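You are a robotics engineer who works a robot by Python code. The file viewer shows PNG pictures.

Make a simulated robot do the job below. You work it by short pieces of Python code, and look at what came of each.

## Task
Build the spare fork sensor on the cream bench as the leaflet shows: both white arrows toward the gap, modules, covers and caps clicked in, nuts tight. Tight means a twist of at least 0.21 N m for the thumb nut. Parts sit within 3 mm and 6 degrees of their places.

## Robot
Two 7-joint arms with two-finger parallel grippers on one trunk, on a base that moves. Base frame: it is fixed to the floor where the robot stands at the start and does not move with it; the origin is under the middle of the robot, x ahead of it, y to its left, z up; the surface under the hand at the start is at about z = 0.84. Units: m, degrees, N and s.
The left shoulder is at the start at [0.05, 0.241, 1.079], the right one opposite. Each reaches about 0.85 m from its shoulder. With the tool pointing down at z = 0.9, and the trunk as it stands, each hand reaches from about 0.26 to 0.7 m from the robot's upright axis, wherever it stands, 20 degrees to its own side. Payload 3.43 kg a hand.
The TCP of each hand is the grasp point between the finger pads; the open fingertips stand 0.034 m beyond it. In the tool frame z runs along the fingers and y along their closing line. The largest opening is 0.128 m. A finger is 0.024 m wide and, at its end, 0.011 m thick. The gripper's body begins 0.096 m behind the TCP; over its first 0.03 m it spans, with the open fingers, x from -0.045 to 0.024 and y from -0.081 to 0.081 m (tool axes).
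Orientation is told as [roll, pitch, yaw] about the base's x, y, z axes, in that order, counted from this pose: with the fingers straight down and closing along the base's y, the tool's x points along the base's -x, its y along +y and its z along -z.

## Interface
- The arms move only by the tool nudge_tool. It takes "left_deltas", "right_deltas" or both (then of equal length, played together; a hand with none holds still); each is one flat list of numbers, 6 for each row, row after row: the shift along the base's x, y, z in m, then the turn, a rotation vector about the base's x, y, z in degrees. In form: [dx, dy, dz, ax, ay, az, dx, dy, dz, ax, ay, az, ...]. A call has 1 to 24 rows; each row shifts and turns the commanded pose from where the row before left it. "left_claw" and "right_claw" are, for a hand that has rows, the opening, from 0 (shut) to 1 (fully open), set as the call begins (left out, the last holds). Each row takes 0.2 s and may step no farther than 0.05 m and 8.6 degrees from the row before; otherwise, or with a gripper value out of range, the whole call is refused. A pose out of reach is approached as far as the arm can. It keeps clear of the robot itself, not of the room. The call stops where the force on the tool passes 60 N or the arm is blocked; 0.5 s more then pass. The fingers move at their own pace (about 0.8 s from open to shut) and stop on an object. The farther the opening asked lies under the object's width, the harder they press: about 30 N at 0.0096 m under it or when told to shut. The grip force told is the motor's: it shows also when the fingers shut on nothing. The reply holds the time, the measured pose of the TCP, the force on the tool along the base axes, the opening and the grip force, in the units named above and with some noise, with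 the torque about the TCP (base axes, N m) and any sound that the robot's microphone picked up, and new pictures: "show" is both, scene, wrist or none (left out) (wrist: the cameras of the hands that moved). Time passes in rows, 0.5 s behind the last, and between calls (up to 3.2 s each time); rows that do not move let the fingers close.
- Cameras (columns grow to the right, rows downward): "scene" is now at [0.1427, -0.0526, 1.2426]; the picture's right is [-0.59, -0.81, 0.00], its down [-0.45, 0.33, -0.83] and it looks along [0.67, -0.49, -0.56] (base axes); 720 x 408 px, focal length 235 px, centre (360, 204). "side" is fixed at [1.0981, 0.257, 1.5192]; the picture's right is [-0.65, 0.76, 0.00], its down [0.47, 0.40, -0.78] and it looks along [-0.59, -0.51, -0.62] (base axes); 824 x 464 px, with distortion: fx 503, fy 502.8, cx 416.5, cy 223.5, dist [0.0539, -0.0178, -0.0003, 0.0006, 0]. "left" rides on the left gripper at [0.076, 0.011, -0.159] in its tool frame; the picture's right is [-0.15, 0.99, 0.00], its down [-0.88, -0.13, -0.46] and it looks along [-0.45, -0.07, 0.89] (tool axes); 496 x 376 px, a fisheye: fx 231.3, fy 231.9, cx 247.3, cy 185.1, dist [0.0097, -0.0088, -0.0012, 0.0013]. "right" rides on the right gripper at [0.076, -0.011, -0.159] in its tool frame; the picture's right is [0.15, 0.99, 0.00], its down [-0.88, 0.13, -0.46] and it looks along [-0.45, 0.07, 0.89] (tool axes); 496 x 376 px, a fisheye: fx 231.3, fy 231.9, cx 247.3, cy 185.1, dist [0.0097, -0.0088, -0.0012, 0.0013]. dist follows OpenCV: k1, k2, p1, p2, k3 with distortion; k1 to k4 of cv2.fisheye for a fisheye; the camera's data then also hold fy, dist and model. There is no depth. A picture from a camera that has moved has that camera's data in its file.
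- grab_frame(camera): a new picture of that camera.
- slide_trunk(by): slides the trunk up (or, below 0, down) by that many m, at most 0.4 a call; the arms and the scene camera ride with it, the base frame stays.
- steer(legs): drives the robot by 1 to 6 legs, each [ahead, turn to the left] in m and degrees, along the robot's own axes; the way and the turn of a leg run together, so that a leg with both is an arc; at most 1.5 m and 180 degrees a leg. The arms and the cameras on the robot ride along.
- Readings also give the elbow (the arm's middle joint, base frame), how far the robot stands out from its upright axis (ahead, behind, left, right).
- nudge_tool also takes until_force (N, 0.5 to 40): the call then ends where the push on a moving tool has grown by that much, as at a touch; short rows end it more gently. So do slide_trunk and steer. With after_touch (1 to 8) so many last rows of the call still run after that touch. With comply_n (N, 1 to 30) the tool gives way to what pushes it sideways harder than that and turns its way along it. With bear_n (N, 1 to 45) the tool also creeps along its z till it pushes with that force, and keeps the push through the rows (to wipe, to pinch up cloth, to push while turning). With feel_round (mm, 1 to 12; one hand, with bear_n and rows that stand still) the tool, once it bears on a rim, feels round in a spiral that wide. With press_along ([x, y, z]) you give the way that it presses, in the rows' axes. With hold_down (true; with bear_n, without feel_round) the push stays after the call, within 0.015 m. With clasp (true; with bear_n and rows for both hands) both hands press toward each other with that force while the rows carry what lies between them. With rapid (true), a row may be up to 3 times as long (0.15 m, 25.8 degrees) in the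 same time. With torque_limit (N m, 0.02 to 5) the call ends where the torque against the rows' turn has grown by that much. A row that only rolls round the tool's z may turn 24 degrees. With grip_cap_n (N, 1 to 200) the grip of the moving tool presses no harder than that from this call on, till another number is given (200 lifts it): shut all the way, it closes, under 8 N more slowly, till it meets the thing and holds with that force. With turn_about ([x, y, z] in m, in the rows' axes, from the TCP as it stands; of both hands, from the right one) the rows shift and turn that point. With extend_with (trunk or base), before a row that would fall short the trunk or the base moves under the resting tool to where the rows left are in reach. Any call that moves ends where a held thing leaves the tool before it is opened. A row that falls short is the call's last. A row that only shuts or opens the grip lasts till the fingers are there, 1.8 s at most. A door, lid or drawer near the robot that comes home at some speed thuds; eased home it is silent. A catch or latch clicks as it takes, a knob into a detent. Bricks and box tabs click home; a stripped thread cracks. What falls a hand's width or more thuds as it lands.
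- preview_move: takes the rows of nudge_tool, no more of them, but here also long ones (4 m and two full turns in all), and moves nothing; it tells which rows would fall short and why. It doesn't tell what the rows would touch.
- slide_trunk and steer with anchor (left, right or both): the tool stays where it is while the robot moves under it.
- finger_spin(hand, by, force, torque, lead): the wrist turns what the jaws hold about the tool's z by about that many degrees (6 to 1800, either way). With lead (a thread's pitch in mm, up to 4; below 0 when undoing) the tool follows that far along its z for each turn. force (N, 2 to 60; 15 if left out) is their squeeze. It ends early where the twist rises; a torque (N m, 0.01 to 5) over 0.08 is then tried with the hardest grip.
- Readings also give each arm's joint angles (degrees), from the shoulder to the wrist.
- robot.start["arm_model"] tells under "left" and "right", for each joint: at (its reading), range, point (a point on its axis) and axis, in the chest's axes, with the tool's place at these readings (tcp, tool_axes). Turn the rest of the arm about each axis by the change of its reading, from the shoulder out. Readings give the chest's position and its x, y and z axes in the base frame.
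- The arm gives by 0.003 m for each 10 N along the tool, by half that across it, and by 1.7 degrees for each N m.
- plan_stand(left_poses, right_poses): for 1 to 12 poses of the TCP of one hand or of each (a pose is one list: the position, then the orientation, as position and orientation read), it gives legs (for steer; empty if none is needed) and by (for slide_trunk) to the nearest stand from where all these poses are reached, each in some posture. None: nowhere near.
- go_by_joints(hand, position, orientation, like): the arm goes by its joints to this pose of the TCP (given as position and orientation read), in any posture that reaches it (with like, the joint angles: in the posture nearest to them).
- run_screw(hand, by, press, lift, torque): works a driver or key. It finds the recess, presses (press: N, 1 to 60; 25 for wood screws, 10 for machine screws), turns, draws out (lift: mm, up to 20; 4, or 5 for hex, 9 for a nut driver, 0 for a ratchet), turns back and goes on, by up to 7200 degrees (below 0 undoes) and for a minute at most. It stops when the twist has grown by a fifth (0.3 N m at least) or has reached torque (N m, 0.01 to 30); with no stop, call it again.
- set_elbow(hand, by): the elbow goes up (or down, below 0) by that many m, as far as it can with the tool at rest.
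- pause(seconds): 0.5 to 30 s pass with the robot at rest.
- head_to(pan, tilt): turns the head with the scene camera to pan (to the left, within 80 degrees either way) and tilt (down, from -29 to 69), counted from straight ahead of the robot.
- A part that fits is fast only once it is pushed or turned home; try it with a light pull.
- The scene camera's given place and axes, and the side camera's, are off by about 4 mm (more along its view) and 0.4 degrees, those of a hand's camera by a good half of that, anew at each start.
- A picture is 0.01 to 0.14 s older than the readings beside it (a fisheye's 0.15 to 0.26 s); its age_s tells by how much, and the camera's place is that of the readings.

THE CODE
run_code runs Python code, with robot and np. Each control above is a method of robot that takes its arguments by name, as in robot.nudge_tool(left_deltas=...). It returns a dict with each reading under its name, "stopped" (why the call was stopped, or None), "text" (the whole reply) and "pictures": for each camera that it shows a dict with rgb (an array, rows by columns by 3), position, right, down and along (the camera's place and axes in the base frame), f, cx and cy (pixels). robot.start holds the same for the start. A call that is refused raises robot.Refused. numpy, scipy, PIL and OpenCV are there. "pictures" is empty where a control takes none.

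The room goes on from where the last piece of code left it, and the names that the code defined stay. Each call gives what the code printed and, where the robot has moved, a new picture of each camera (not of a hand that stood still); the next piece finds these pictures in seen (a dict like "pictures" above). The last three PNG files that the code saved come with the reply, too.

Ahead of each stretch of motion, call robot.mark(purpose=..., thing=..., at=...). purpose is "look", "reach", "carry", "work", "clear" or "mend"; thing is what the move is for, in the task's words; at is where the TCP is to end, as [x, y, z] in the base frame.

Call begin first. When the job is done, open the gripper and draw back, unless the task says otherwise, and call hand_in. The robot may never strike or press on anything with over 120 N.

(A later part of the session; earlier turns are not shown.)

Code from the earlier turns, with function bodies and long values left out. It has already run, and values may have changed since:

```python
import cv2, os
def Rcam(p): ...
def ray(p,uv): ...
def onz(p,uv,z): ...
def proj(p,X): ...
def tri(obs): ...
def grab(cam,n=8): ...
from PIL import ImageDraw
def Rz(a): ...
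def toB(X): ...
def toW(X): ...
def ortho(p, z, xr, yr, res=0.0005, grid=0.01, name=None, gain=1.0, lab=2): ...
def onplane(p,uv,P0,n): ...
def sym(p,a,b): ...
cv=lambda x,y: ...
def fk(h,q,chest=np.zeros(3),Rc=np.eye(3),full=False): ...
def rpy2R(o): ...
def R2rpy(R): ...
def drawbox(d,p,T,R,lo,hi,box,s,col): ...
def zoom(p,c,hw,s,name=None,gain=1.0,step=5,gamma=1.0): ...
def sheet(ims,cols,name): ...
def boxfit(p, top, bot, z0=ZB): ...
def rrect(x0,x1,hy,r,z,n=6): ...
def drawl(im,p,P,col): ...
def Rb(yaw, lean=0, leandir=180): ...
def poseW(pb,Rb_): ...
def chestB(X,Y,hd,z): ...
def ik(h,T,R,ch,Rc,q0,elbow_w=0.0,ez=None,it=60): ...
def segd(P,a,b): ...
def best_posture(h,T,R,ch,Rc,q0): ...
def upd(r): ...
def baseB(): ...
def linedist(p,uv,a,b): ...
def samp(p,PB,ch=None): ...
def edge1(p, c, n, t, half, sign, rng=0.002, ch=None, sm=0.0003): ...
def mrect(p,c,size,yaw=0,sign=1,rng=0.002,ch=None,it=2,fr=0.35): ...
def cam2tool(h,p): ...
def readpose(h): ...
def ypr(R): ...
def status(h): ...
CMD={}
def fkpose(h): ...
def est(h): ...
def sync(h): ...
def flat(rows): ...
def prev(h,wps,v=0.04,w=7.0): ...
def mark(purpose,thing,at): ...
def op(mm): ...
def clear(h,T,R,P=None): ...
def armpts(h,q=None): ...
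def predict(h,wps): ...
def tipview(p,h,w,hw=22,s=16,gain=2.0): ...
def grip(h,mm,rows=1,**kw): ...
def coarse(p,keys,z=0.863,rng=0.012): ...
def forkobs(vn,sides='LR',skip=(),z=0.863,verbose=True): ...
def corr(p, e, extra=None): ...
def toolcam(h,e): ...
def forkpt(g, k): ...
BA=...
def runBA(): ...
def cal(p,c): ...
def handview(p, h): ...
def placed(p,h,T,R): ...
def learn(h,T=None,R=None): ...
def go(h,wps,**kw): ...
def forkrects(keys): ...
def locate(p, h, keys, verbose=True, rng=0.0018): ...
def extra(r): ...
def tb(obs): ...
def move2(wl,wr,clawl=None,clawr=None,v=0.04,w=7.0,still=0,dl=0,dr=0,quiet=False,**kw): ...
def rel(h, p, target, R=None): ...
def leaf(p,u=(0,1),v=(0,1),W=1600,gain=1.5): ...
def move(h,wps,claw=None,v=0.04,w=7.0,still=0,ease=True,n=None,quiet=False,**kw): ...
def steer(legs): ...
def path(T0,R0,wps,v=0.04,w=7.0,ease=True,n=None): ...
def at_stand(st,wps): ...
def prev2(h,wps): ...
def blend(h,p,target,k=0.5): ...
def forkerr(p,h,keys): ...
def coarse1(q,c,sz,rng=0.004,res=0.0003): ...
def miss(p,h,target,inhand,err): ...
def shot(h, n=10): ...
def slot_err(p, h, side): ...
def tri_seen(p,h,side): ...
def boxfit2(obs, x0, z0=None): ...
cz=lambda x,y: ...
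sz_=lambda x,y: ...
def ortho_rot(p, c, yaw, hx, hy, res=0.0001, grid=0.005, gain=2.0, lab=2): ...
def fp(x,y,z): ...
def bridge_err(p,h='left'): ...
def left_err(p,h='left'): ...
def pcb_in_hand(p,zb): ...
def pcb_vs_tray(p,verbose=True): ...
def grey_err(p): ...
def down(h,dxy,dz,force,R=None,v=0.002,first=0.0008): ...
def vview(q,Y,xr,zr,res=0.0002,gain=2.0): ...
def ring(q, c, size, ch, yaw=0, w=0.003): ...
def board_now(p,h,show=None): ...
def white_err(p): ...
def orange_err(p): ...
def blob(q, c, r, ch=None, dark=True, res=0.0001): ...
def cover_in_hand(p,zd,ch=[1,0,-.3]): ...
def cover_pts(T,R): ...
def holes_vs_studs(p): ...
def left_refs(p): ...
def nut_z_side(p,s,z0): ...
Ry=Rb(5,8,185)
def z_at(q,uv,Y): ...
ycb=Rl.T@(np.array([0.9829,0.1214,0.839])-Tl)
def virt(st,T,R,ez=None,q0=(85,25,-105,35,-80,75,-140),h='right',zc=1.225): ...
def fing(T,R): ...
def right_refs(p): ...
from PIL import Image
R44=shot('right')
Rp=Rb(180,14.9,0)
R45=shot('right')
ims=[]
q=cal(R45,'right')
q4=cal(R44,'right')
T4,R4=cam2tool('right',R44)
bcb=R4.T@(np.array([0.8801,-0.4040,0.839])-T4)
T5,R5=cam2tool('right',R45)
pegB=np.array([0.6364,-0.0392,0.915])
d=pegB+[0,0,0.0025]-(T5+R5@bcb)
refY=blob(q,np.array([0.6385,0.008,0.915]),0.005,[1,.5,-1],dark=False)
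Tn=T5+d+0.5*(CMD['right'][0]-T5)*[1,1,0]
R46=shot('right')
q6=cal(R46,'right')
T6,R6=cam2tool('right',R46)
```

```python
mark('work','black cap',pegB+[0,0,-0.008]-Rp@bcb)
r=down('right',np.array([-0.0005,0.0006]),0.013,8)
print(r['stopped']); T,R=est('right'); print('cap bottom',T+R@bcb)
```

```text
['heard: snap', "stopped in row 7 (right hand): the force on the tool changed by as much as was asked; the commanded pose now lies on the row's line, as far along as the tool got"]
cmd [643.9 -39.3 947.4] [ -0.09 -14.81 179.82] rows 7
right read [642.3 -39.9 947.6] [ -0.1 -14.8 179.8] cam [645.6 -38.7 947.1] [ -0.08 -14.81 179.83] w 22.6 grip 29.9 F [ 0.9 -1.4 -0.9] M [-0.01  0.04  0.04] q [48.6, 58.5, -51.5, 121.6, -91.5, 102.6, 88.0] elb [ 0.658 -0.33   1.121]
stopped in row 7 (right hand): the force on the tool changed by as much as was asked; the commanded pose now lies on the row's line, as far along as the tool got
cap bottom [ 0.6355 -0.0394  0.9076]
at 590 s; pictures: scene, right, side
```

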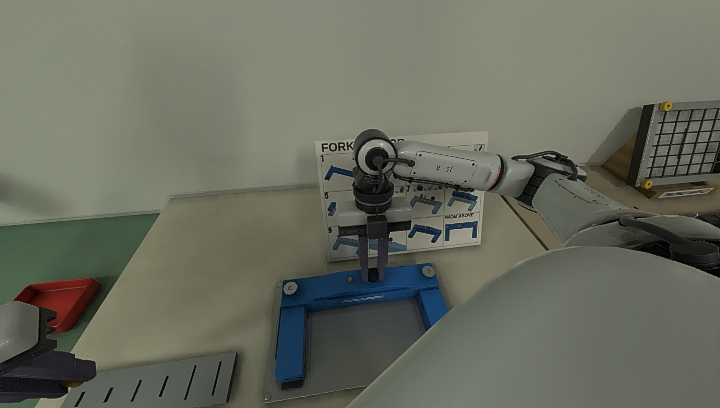

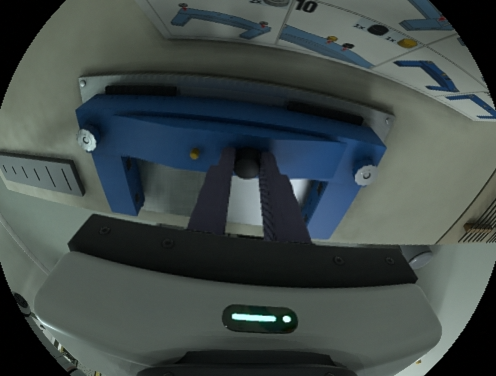

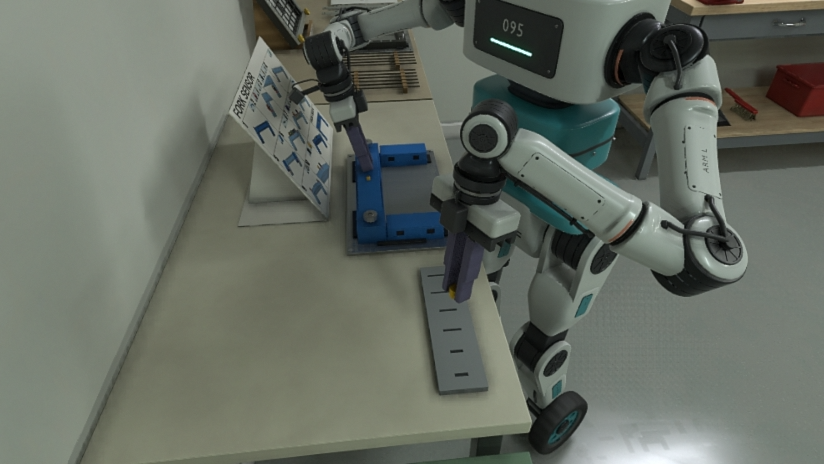

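```python
T0=CMD['right'][0].copy(); R0=CMD['right'][1].copy()
r=move('right',[(T0+[0,0,0.0018],R0)],v=0.001,ease=False,still=3)
T,R=est('right'); print('cap bottom',T+R@bcb)
```

```text
['heard: pop']
cmd [644.4 -37.5 949.2] [  0.  -14.9 180. ] rows 5
right read [645.  -38.3 950.5] [ -0.1 -14.8 179.8] cam [646.2 -37.5 949.9] [ -0.08 -14.89 179.84] w 22.6 grip 29.5 F [-0.2 -1.3  0.2] M [-0.06  0.03 -0.01] q [49.1, 58.2, -51.4, 121.5, -91.2, 103.0, 88.3] elb [ 0.658 -0.332  1.121]
cap bottom [ 0.6372 -0.038   0.9104]
at 591 s; pictures: scene, right, side
```

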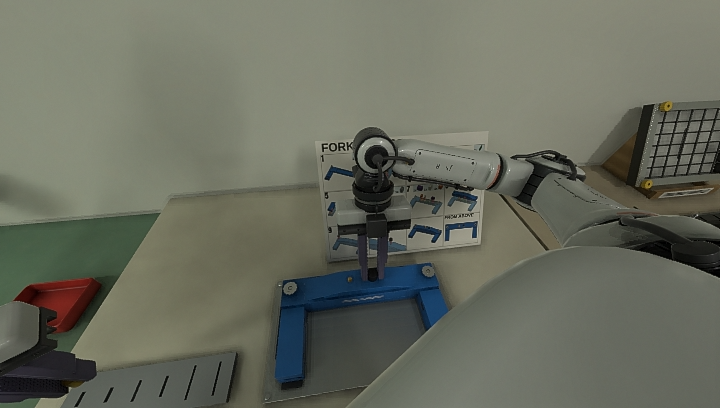

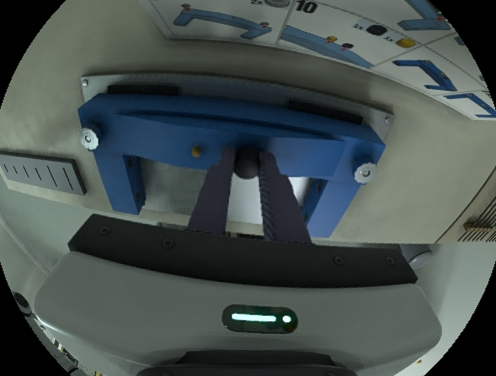

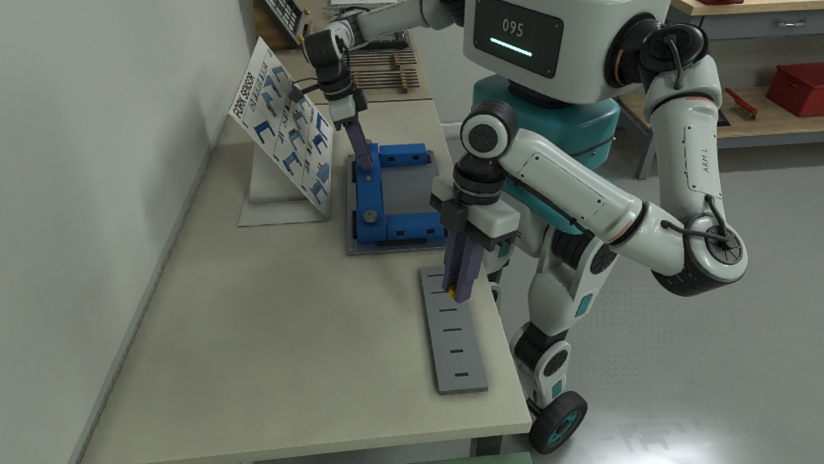

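```python
mark('mend','black cap',pegB+[0,0,-0.008]-Rp@bcb)
T0=CMD['right'][0].copy()
r=move('right',[(T0+[-0.0003,-0.0006,0.008],Rp)],v=0.004,still=3)
R47=shot('right'); q7=cal(R47,'right')
b=blob(q7,np.array([0.6385,0.008,0.915]),0.005,[1,.5,-1],dark=False); print(b)
T6,R6=cam2tool('right',R47); P=T6+R6@bcb; print('cap bottom now',P,'to go',(pegB+b[0]-refY[0]-P)*1e3)
sheet([zoom(p,(246,160),30,8,gain=3) for p in (R44,R46,R47)],3,'a.png')
```

```text
cmd [644.1 -38.1 957.2] [  0.  -14.9 180. ] rows 7
right read [644.5 -40.8 958.9] [ -0.1 -14.8 179.8] cam [644.2 -40.1 957.6] [ -0.06 -14.86 179.82] w 22.6 grip 29.8 F [0.2 0.3 0. ] M [ 0.01 -0.   -0.02] q [49.7, 58.6, -50.8, 122.1, -90.1, 103.7, 88.7] elb [ 0.659 -0.331  1.124]
(array([0.6371, 0.0084, 0.915 ]), np.float64(0.00876917860086167))
cap bottom now [ 0.6359 -0.0406  0.9185] to go [-0.1557  1.901  -3.4911]
at 592 s; pictures: scene, right, side, a.png
```

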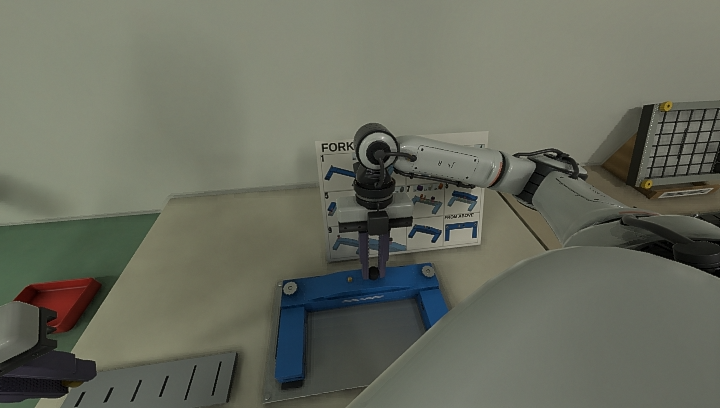

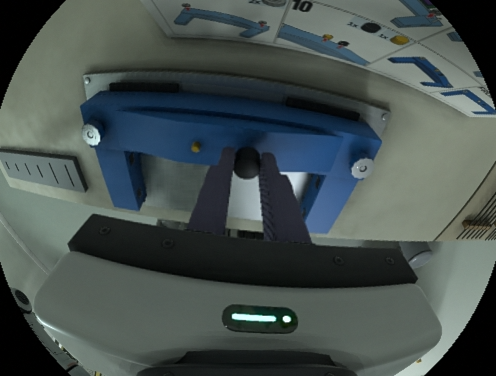

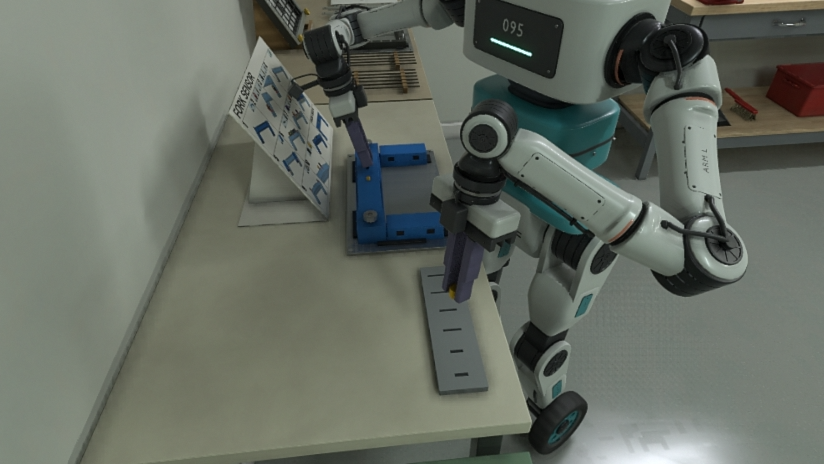

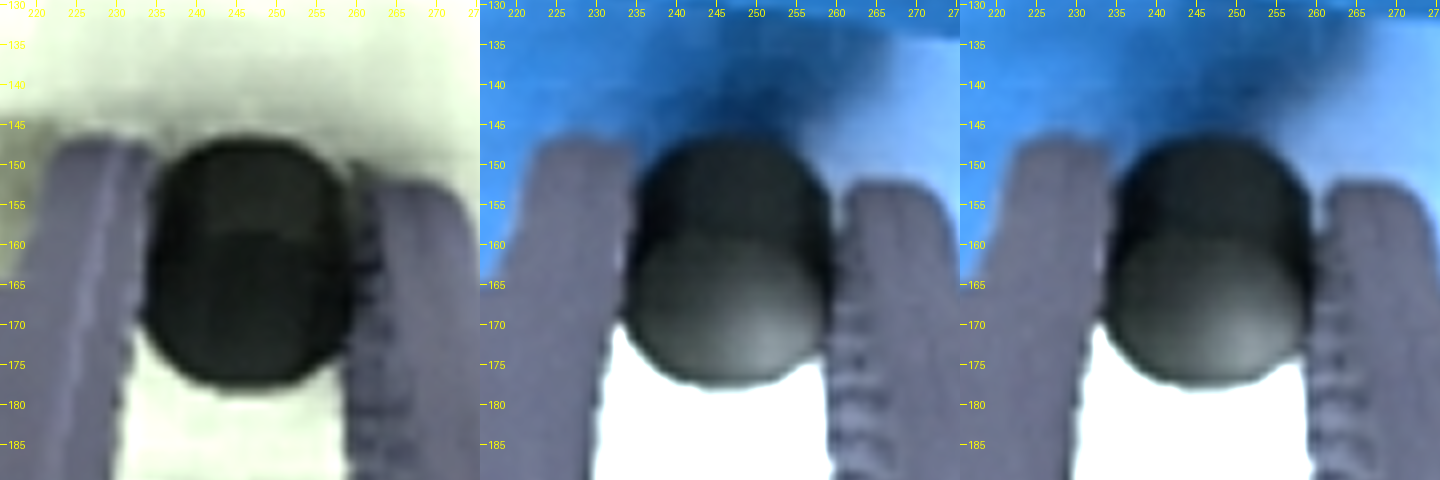

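```python
r=down('right',np.array([0.0,0.0013]),0.016,12,first=0.0012)
print(r['text'][:900]); T,R=est('right'); print('cap bottom',T+R@bcb)
```

```text
['heard: snap']
cmd [644.1 -36.8 941.2] [  0.  -14.9 180. ] rows 9
right read [644.7 -39.  947.6] [ -0.1 -14.9 179.9] cam [646.1 -37.9 948.3] [ -0.02 -14.86 179.84] w 22.6 grip 30.3 F [-0.1 -0.6 10. ] M [-0.08  0.09  0.02] q [48.6, 58.4, -51.5, 121.3, -91.6, 102.6, 87.8] elb [ 0.659 -0.331  1.118]
clock: 594.2
left_position: [0.6462, -0.0514, 0.9877]
left_orientation: [-0.3, -7.8, -13.2]
left_wrist_force: [-0.1, 0.1, 0.5]
left_ft_torque: [0.03, 0.05, -0.03]
left_width: 0.0189
left_finger_force: 29.5
left_joint angles: [51.5, 42.7, -43.5, 117.5, -115.4, 112.8, -124.2]
left_elbow: [0.5098, 0.2074, 1.0916]
right_position: [0.44, -0.4728, 0.9476]
right_orientation: [-0.1, -14.9, 136.3]
right_wrist_force: [-0.5, -0.4, 10.0]
right_ft_torque: [0.0, 0.12, 0.02]
right_width: 0.0226
right_finger_force: 30.3
right_joint angles: [48.6, 58.4, -51.5, 121.3, -91.6, 102.6, 87.8]
right_elbow: [0.2489, -0.6944, 1.1178]
right joints allow a turn about the tool's z of: [80.0, -260.0]
trunk travel left (down, up): [-0.398, 0.003]
robot x, y, heading: [0.1712, -0.165, -13.1]
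stands out: [0.463, 0.28, 0.513, 0.568]
chest position: [0.1759, -0.1666, 1.2276]
chest axes: [[0.9736, -0.2284, 0.0006], [0.2284
cap bottom [ 0.637  -0.0385  0.9082]
at 594 s; pictures: scene, right, side
```

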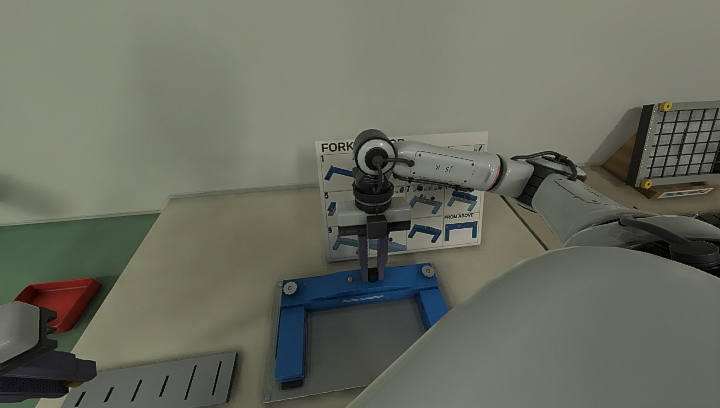

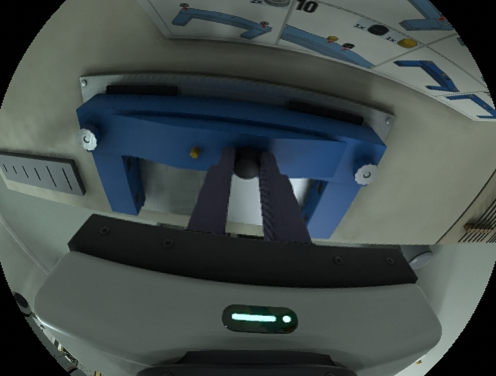

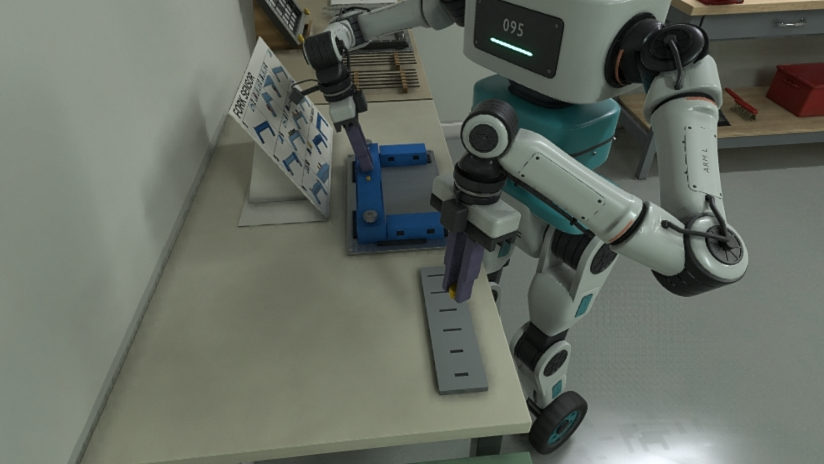

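```python
mark('work','black cap',pegB+[0,0,-0.008]-Rp@bcb)
T0=CMD['right'][0].copy()
r=move('right',[(np.r_[T0[:2],0.9466],Rp)],v=0.002,still=3)
print(r['right_wrist_force'])
```

```text
cmd [644.1 -36.8 946.6] [  0.  -14.9 180. ] rows 7
right read [644.6 -39.  947.6] [ -0.1 -14.7 179.8] cam [646.1 -37.9 948.3] [ -0.02 -14.72 179.81] w 22.6 grip 30.0 F [ 2.7 -1.   0. ] M [ 0.01 -0.01  0.04] q [48.6, 58.4, -51.5, 121.6, -91.6, 102.6, 88.0] elb [ 0.659 -0.331  1.118]
[1.3, -2.6, 0.0]
at 596 s; pictures: scene, side
```

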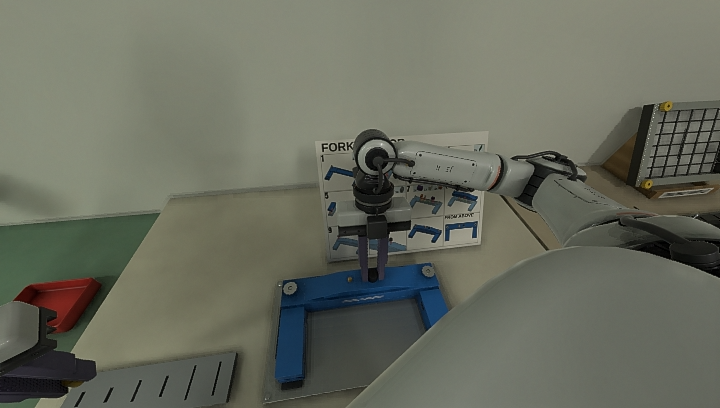

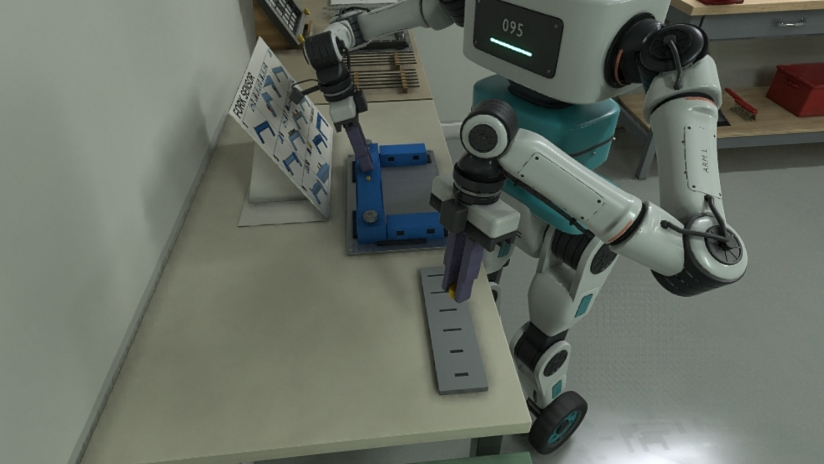

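```python
T0=CMD['right'][0].copy()
r=move('right',[(T0+[0.0005,-0.0003,0.0007],Rp)],v=0.001,ease=False,still=3)
print(r['right_wrist_force'])
```

```text
cmd [644.6 -37.1 947.3] [  0.  -14.9 180. ] rows 4
right read [644.5 -39.  947.6] [  0.  -14.7 179.8] cam [645.7 -39.  947. ] [ -0.05 -14.79 179.93] w 22.6 grip 30.2 F [ 3.1 -2.2 -2. ] M [ 0.04 -0.03  0.05] q [48.7, 58.3, -51.5, 121.6, -91.7, 102.7, 88.1] elb [ 0.659 -0.331  1.118]
[0.7, -3.7, -2.0]
at 597 s; pictures: scene, side
```

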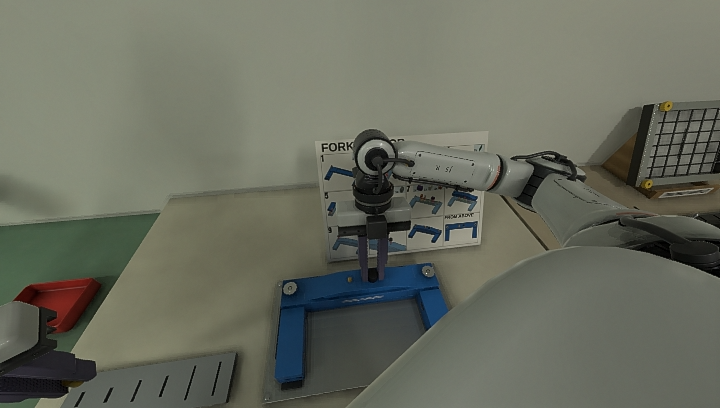

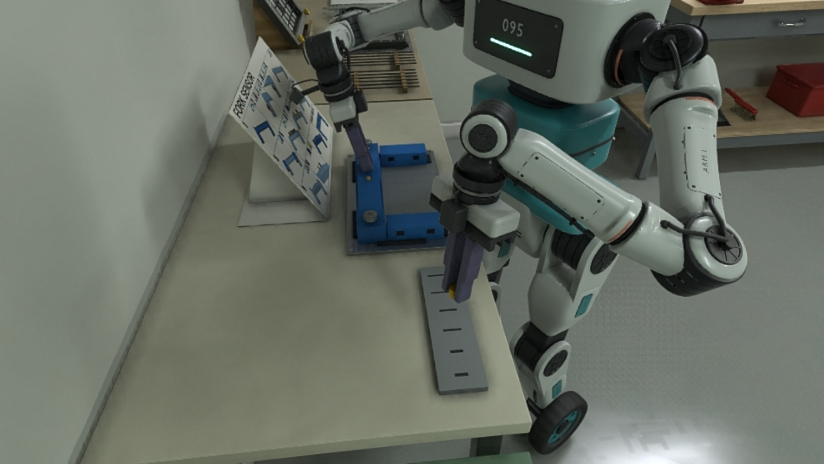

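```python
pegY=np.array([0.6355,0.009,0.915])
print(ypr(Ry),ycb)
Rq=Rb(5,7.8,185)
Tyh=pegY+[0,0,0.028]-Rq@ycb; print(Tyh)
wl=[(np.array([0.585,0.16,1.0]),Rb(12,7.8,192)),(Tyh+[-0.003,0.025,0.01],Rq),(Tyh,Rq)]
prev('left',wl); predict('left',wl)
T0=CMD['right'][0].copy()
wr=[(T0+[0.008,0,0.04],Rp),(np.array([0.645,-0.15,1.01]),Rb(170,10,350)),(np.array([0.62,-0.36,1.02]),Rb(150,0,0))]
prev('right',wr); predict('right',wr)
```

```text
[-0. -8.  5.] [0.0005 0.     0.0376]
[0.631  0.0086 0.9803]
left hand would fall short: row 12 (row 12: the arm would meet the robot's body; short by 0.008 m and 0.0 degrees; no clear posture reaches the last pose from here; it does with the tool turned by [-12.0, 9.0, -2.0] degrees about the base axes; with extend_with the robot looks for a place from which the rows are in reach)
[0.585 0.16  1.   ] [  78.    9.  -78.  106. -106.  101. -104.] 0.0 [0.413 0.411 1.17 ] {'body': (234, 429), 'motor': (240, 418), 'cam': 363, 'wrist': 316, 'forearm': 360}
[0.628 0.034 0.99 ] [  81.  -14.  -83.   85. -107.   96. -108.] 0.0 [0.465 0.298 1.184] {'body': (196, 393), 'motor': (183, 377), 'cam': 313, 'wrist': 260, 'forearm': 306}
[0.631 0.009 0.98 ] [  81.  -19.  -85.   81. -108.   95. -108.] 0.0 [0.469 0.275 1.182] {'body': (189, 390), 'motor': (176, 374), 'cam': 306, 'wrist': 252, 'forearm': 298}
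every row is in reach
[ 0.653 -0.037  0.987] [ 54.  57. -49. 120. -86. 108.  90.] 0.0 [ 0.668 -0.322  1.131] {'body': (141, 321), 'motor': (164, 348), 'cam': 87, 'wrist': 179, 'forearm': 196}
[ 0.645 -0.15   1.01 ] [ 53.  90. -50. 133. -78.  94.  84.] 0.0 [ 0.583 -0.439  1.228] {'body': (157, 331), 'motor': (187, 364), 'cam': 123, 'wrist': 212, 'forearm': 239}
[ 0.62 -0.36  1.02] [ 74. 137. -78. 133. -81.  82.  57.] 0.0 [ 0.347 -0.48   1.292] {'body': (184, 364), 'motor': (223, 408), 'cam': 186, 'wrist': 263, 'forearm': 302}
at 597 s; pictures: scene, side
```

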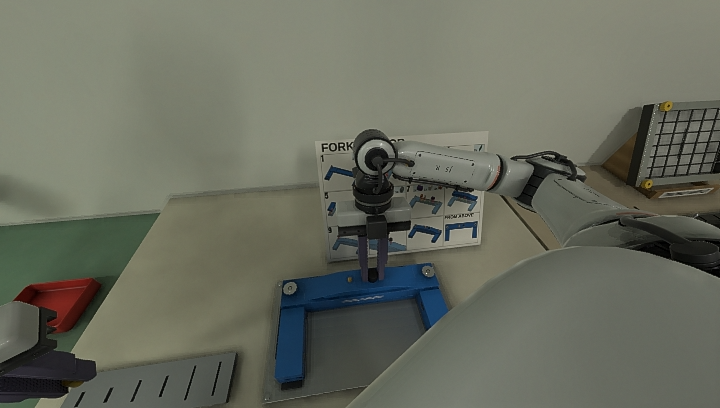

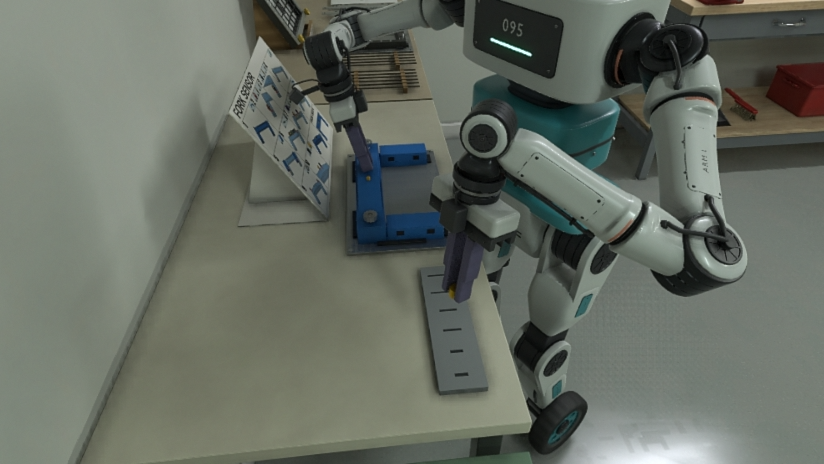

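```python
Pr=np.array([0.635,-0.34,1.02])
mark('clear','black cap',Pr)
T0=CMD['right'][0].copy()
r=move('right',[(T0+[0.0003,-0.0005,-0.0012],Rp)],claw=op(34),v=0.001,ease=False,still=2)
if not r['stopped'] and not extra(r):
    wr=[(T0+[0.008,-0.001,0.042],Rp),(np.array([0.645,-0.15,1.012]),Rb(170,10,350)),(Pr,Rb(155,0,0))]
    r=move('right',wr,v=0.035)
    print([j['range'] for j in robot.start['arm_model']['left']['joints']] if 'joints' in robot.start['arm_model']['left'] else robot.start['arm_model']['left'].keys())
    prev('left',wl+[(Tyh-[0,0,0.04],Rq)])
```

```text
cmd [644.9 -37.6 946.1] [  0.  -14.9 180. ] rows 4
right read [644.5 -38.2 947.8] [  0.  -14.7 179.8] cam [645.6 -38.4 947. ] [ -0.05 -14.79 179.94] w 33.6 grip 0.1 F [-0.3 -0.3 -0.6] M [-0.01  0.01 -0.01] q [48.7, 58.2, -51.6, 121.5, -91.7, 102.7, 88.1] elb [ 0.659 -0.33   1.12 ]
cmd [ 635. -340. 1020.] [  0.   0. 155.] rows 11
right read [ 633.5 -343.2 1019.7] [ -0.4  -0.2 155.1] cam [ 635.2 -341.3 1020.7] [ -0.4   -0.22 154.99] w 33.6 grip 0.0 F [ 0.5 -0.1 -0.2] M [-0.04  0.01 -0.02] q [61.1, 135.1, -71.4, 133.1, -76.5, 74.3, 54.8] elb [ 0.373 -0.473  1.331]
dict_keys(['at', 'range', 'point', 'axis', 'slides', 'tcp', 'tool_axes'])
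left hand would fall short: row 12 (row 12: the arm would meet the robot's body; short by 0.019 m and 0.0 degrees; no clear posture reaches the last pose from here; it does with the tool turned by [-12.0, 9.0, -2.0] degrees about the base axes; with extend_with the robot looks for a place from which the rows are in reach)
at 600 s; pictures: scene, right, side
```

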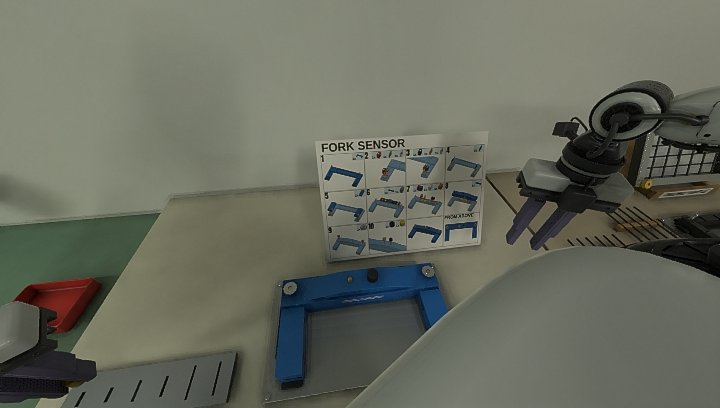

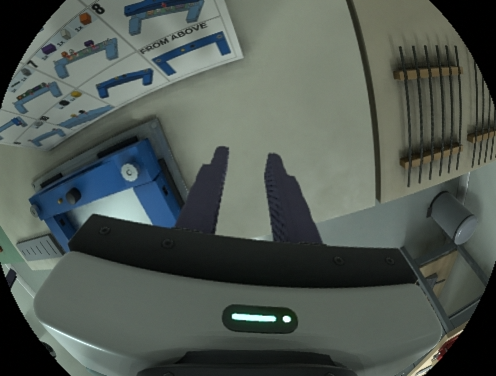

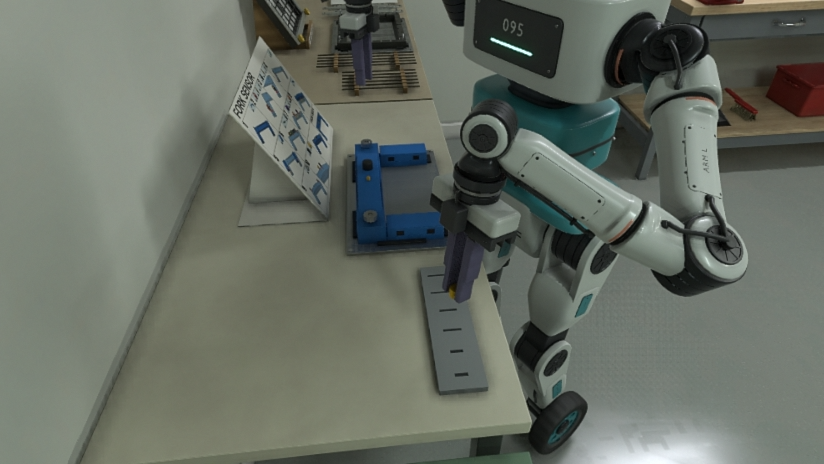

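```python
print(robot.start['arm_model']['left']['range'])
for yaw in (-20,-45,-70,-90,-120):
    Rq=Rb(yaw,7.8,yaw+180); Tyh=pegY+[0,0,0.028]-Rq@ycb
    wl=[(np.array([0.59,0.16,1.0]),Rb(yaw*0.7+9,7.8,yaw*0.7+189)),(Tyh+[-0.003,0.025,0.01],Rq),(Tyh,Rq),(Tyh-[0,0,0.042],Rq)]
    print('yaw',yaw); prev('left',wl); predict('left',wl[-1:])
print(baseB())
```

```text
[[-66.0, 170.0], [-23.0, 147.0], [-147.0, 147.0], [2.0, 144.0], [-164.0, 164.0], [-115.0, 115.0], [-172.0, 172.0]]
yaw -20
every row is in reach
[0.631 0.011 0.938] [  72.  -16.  -85.   81. -114.   92. -135.] 0.0 [0.458 0.284 1.141] {'body': (154, 374), 'motor': (152, 370), 'cam': 272, 'wrist': 230, 'forearm': 276}
yaw -45
every row is in reach
[0.632 0.012 0.938] [  76.  -15.  -87.   80. -107.   87. -161.] 0.0 [0.46  0.295 1.157] {'body': (133, 351), 'motor': (151, 369), 'cam': 249, 'wrist': 224, 'forearm': 268}
yaw -70
left hand would fall short: row 14, 15, 16 (row 14: joint 7 at its end (1 is at the shoulder); short by 0.021 m and 5.0 degrees; another posture of the arm reaches the last pose; with extend_with the robot looks for a place from which the rows are in reach)
[0.634 0.013 0.938] [  97.  -15. -107.   90.  -90.   63. -170.] 48.4 [0.466 0.299 1.259] {'body': (122, 337), 'motor': (155, 375), 'cam': 219, 'wrist': 216, 'forearm': 299}
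yaw -90
left hand would fall short: row 13, 14, 15, 16, 17, 18 (row 13: joint 7 at its end (1 is at the shoulder); short by 0.019 m and 6.0 degrees; another posture of the arm reaches the last pose; with extend_with the robot looks for a place from which the rows are in reach)
[0.635 0.014 0.938] [ 117.  -21. -123.  102.  -90.   36. -170.] 102.4 [0.451 0.256 1.345] {'body': (117, 336), 'motor': (159, 383), 'cam': 187, 'wrist': 208, 'forearm': 328}
yaw -120
left hand would fall short: row 11, 12, 13, 14, 15, 16, 17, 18, 19, 20, 21, 22, 23, 24 (row 11: joint 7 at its end (1 is at the shoulder); short by 0.005 m and 2.0 degrees; no clear posture reaches the last pose from here; it does with the tool turned by [-7.0, -13.0, 1.0] degrees about the base axes; with extend_with the robot looks for a place from which the rows are in reach)
[0.638 0.013 0.938] [ 132.  -21. -144.   96. -162.  -29. -127.] 113.9 [0.418 0.242 1.406] {'body': (107, 319), 'motor': (154, 373), 'cam': 136, 'wrist': 197, 'forearm': 302}
[ 0.2378 -0.0014 30.5   ]
at 600 s; pictures: scene, side
```

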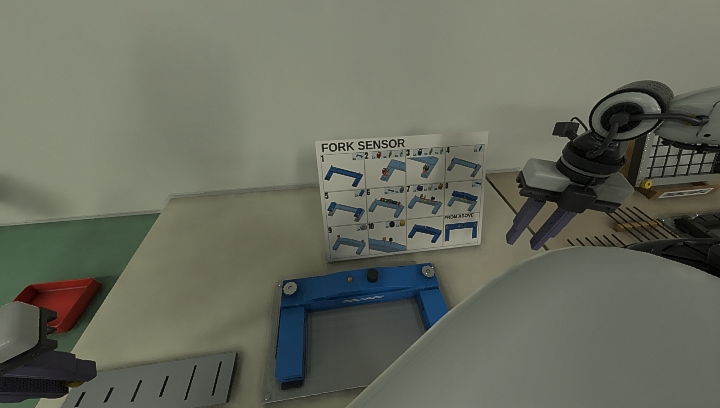

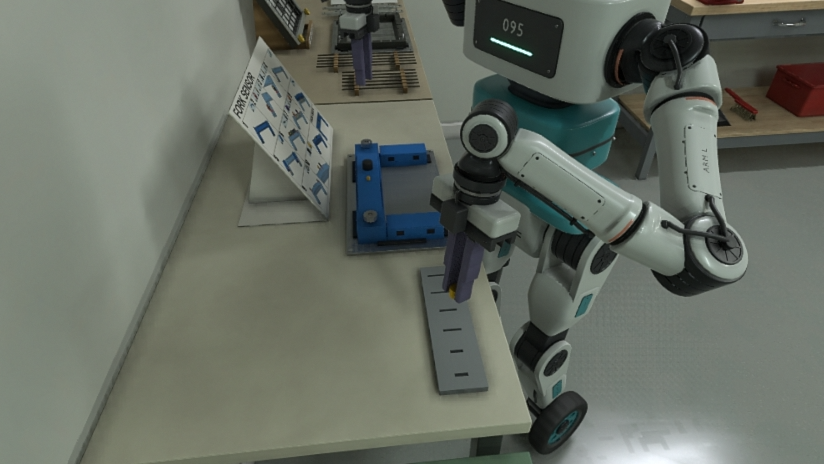

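```python
for yaw in (-20,-30,-38):
  for ex in (0.008,0.016,0.025):
    Rq=Rb(yaw,7.8,yaw+180); Tyh=pegY+[0,-ex,0.028]-Rq@ycb
    wl=[(np.array([0.59,0.16,1.0]),Rb(yaw*0.7+9,7.8,yaw*0.7+189)),(Tyh+[-0.003,0.025,0.01],Rq),(Tyh,Rq),(Tyh-[0,0,0.042],Rq)]
    print('yaw',yaw,ex,end=' '); prev('left',wl)
```

```text
yaw -20 0.008 every row is in reach
yaw -20 0.016 left hand would fall short: row 12 (row 12: the arm would meet the robot's body; short by 0.029 m and 0.0 degrees; no clear posture reaches the last pose from here; it does with the tool turned by [-7.0, 13.0, -2.0] degrees about the base axes; with extend_with the robot looks for a place from which the rows are in reach)
yaw -20 0.025 left hand would fall short: row 12, 13 (row 12: the arm would meet the robot's body; short by 0.013 m and 1.0 degrees; no clear posture reaches the last pose from here; it does with the tool turned by [-7.0, 13.0, -2.0] degrees about the base axes; with extend_with the robot looks for a place from which the rows are in reach)
yaw -30 0.008 every row is in reach
yaw -30 0.016 left hand would fall short: row 12 (row 12: the arm would meet the robot's body; short by 0.018 m and 0.0 degrees; no clear posture reaches the last pose from here; it does with the tool turned by [-4.0, 14.0, -2.0] degrees about the base axes; with extend_with the robot looks for a place from which the rows are in reach)
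yaw -30 0.025 left hand would fall short: row 12, 13 (row 12: the arm would meet the robot's body; short by 0.009 m and 1.0 degrees; no clear posture reaches the last pose from here; it does with the tool turned by [-4.0, 14.0, -2.0] degrees about the base axes; with extend_with the robot looks for a place from which the rows are in reach)
yaw -38 0.008 every row is in reach
yaw -38 0.016 every row is in reach
yaw -38 0.025 left hand would fall short: row 12, 13 (row 12: the arm would meet the robot's body; short by 0.007 m and 1.0 degrees; no clear posture reaches the last pose from here; it does with the tool turned by [-9.0, -12.0, 1.0] degrees about the base axes; with extend_with the robot looks for a place from which the rows are in reach)
at 600 s; pictures: scene, side
```

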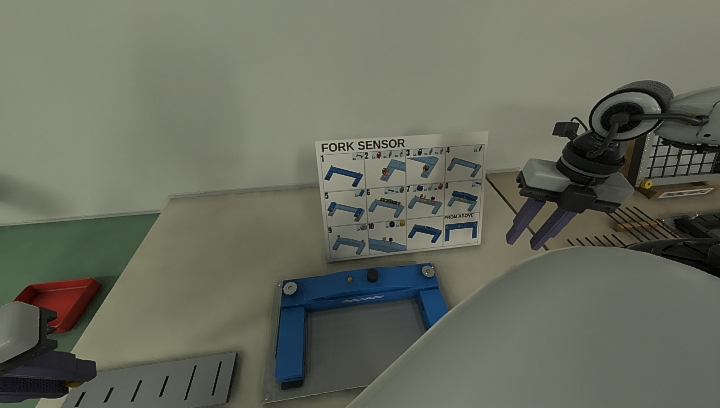

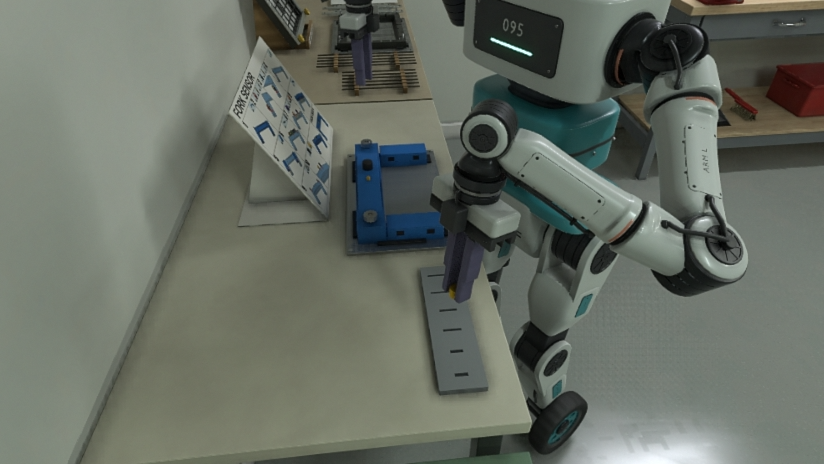

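```python
yaw=-36; Rq=Rb(yaw,7.8,yaw+180); Tyh=pegY+[0,0.001,0.026]-Rq@ycb
wl=[(np.array([0.59,0.16,1.0]),Rb(yaw*0.7+9,7.8,yaw*0.7+189)),(Tyh+[-0.003,0.028,0.012],Rq),(Tyh,Rq)]
mark('carry','yellow cap',pegY+[0,0,-0.008]-Rq@ycb)
r=move('left',wl,v=0.035,still=3)
L101=shot('left'); q=cal(L101,'left')
Image.fromarray(L101['rgb']).resize((992,752),Image.LANCZOS).save('a.png')
ortho(q,0.915,(0.60,0.69),(-0.075,0.045),res=0.000125,grid=0.005,name='b.png',gain=1.8)
T5,R5=cam2tool('left',L101); print('cap bottom',T5+R5@ycb, toB(q['position']))
```

```text
cmd [631.8  12.6 978.3] [ -0.   -7.8 -36. ] rows 16
left read [632.7  13.3 977.9] [ -0.1  -7.7 -35.9] cam [632.3  13.  979.4] [ -0.21  -7.77 -35.79] w 18.9 grip 29.9 F [-1.3  0.7  0.4] M [-0.02  0.02 -0.05] q [77.7, -15.5, -81.8, 81.6, -107.1, 92.5, -151.5] elb [0.463 0.292 1.17 ]
cap bottom [0.6362 0.0105 0.9413] [0.5614 0.081  1.1263]
at 604 s; pictures: scene, left, side, a.png, b.png
```

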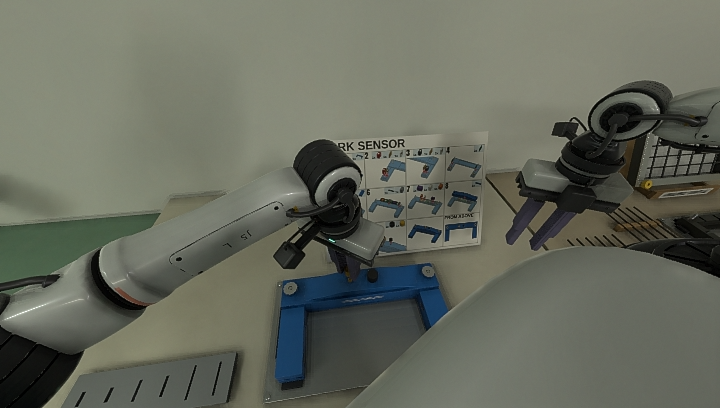

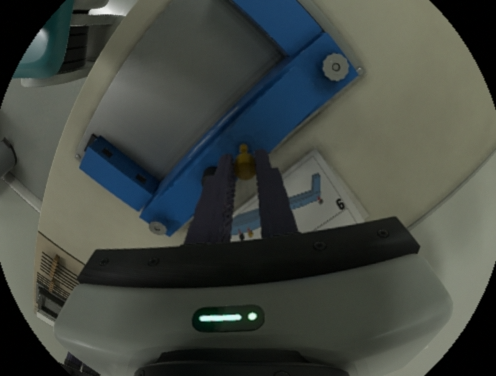

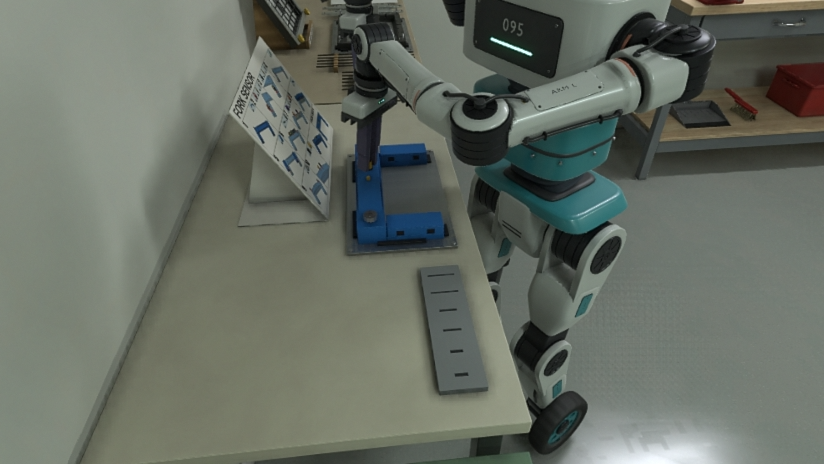

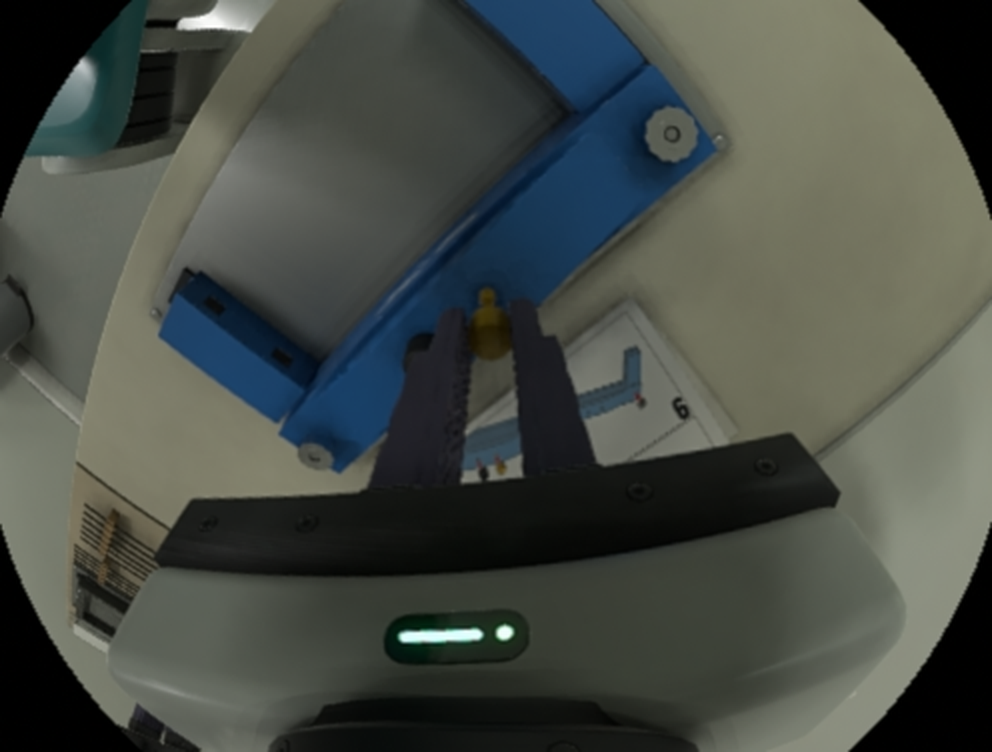

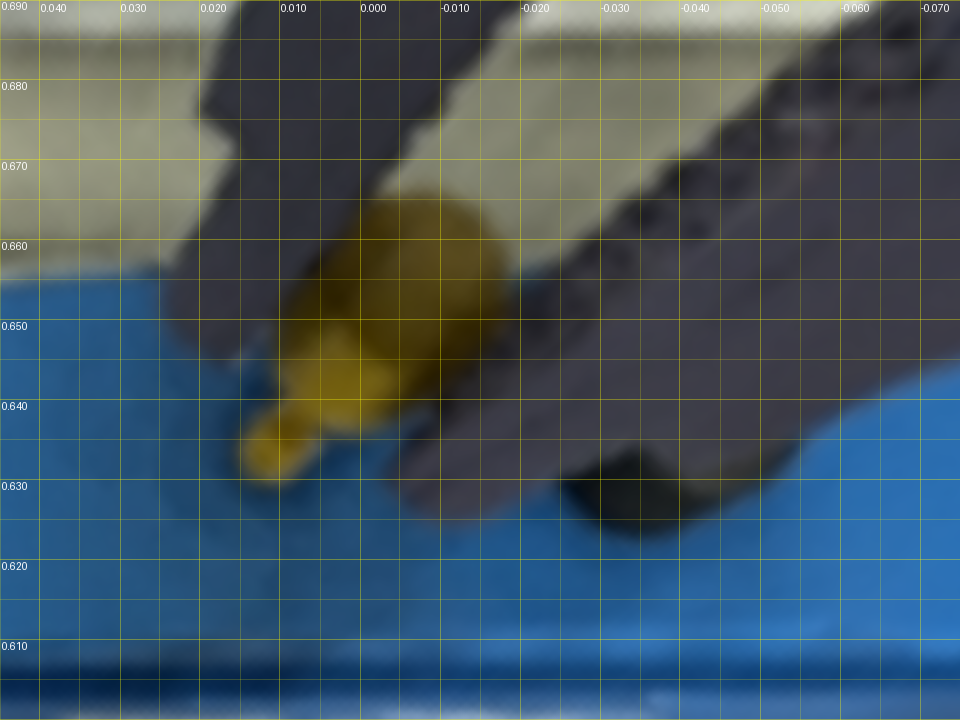

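```python
def overlay(q,c,hw,s,circles,gain=2.5):
    src=q.get('rgbf',q['rgb']).astype(np.float32)
    n=int(2*hw*s); xs=c[0]-hw+(np.arange(n)+0.5)/s; ys=c[1]-hw+(np.arange(n)+0.5)/s
    XX,YY=np.meshgrid(xs,ys); im=cv2.remap(src,XX.astype(np.float32),YY.astype(np.float32),cv2.INTER_CUBIC)
    im=Image.fromarray(np.clip(im*gain,0,255).astype(np.uint8)); d=ImageDraw.Draw(im)
    for cc,rr,col in circles:
        t=np.linspace(0,2*np.pi,60); P=np.array(cc)+rr*np.c_[np.cos(t),np.sin(t),0*t]
        uv=(proj(q,toW(P))-[c[0]-hw,c[1]-hw])*s
        d.line([tuple(x) for x in uv],fill=col)
    return im
Pc=T5+R5@ycb; pg=np.array([0.6353,0.0088,0.915])
c=proj(q,toW(Pc[None]))[0]
ims=[overlay(q,c,22,16,[]),overlay(q,c,22,16,[(pg,0.0037,(255,0,0)),(pg-[0,0,0.008],0.0037,(255,0,255)),(Pc,0.0098,(0,255,0)),(Pc+[0,0,0.015],0.0098,(0,255,255))])]
sheet(ims,2,'a.png')
print(blob(q,np.array([0.6335,0.1335,0.906]),0.0125,[1,0,0],dark=False))
```

```text
Traceback (most recent call last):
  File "code199", line 13, in <module>
    ims=[overlay(q,c,22,16,[]),overlay(q,c,22,16,[(pg,0.0037,(255,0,0)),(pg-[0,0,0.008],0.0037,(255,0,255)),(Pc,0.0098,(0,255,0)),(Pc+[0,0,0.015],0.0098,(0,255,255))])]
         ~~~~~~~^^^^^^^^^^^^^^
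  File "code199", line 3, in overlay
    n=int(2*hw*s); xs=c[0]-hw+(np.arange(n)+0.5)/s; ys=c[1]-hw+(np.arange(n)+0.5)/s
                      ~^^^
IndexError: invalid index to scalar variable.
at 604 s; pictures: none, as the robot has not moved
```

```python
c=np.ravel(proj(q,toW(Pc[None])))
ims=[overlay(q,c,22,16,[]),overlay(q,c,22,16,[(pg,0.0037,(255,0,0)),(pg-[0,0,0.008],0.0037,(255,0,255)),(Pc,0.0098,(0,255,0)),(Pc+[0,0,0.015],0.0098,(0,255,255))])]
sheet(ims,2,'a.png')
print(blob(q,np.array([0.6335,0.1335,0.906]),0.0125,[1,0,0],dark=False))
```

```text
(array([0.6353, 0.1391, 0.906 ]), np.float64(0.0314573436258762))
at 604 s; pictures: a.png
```

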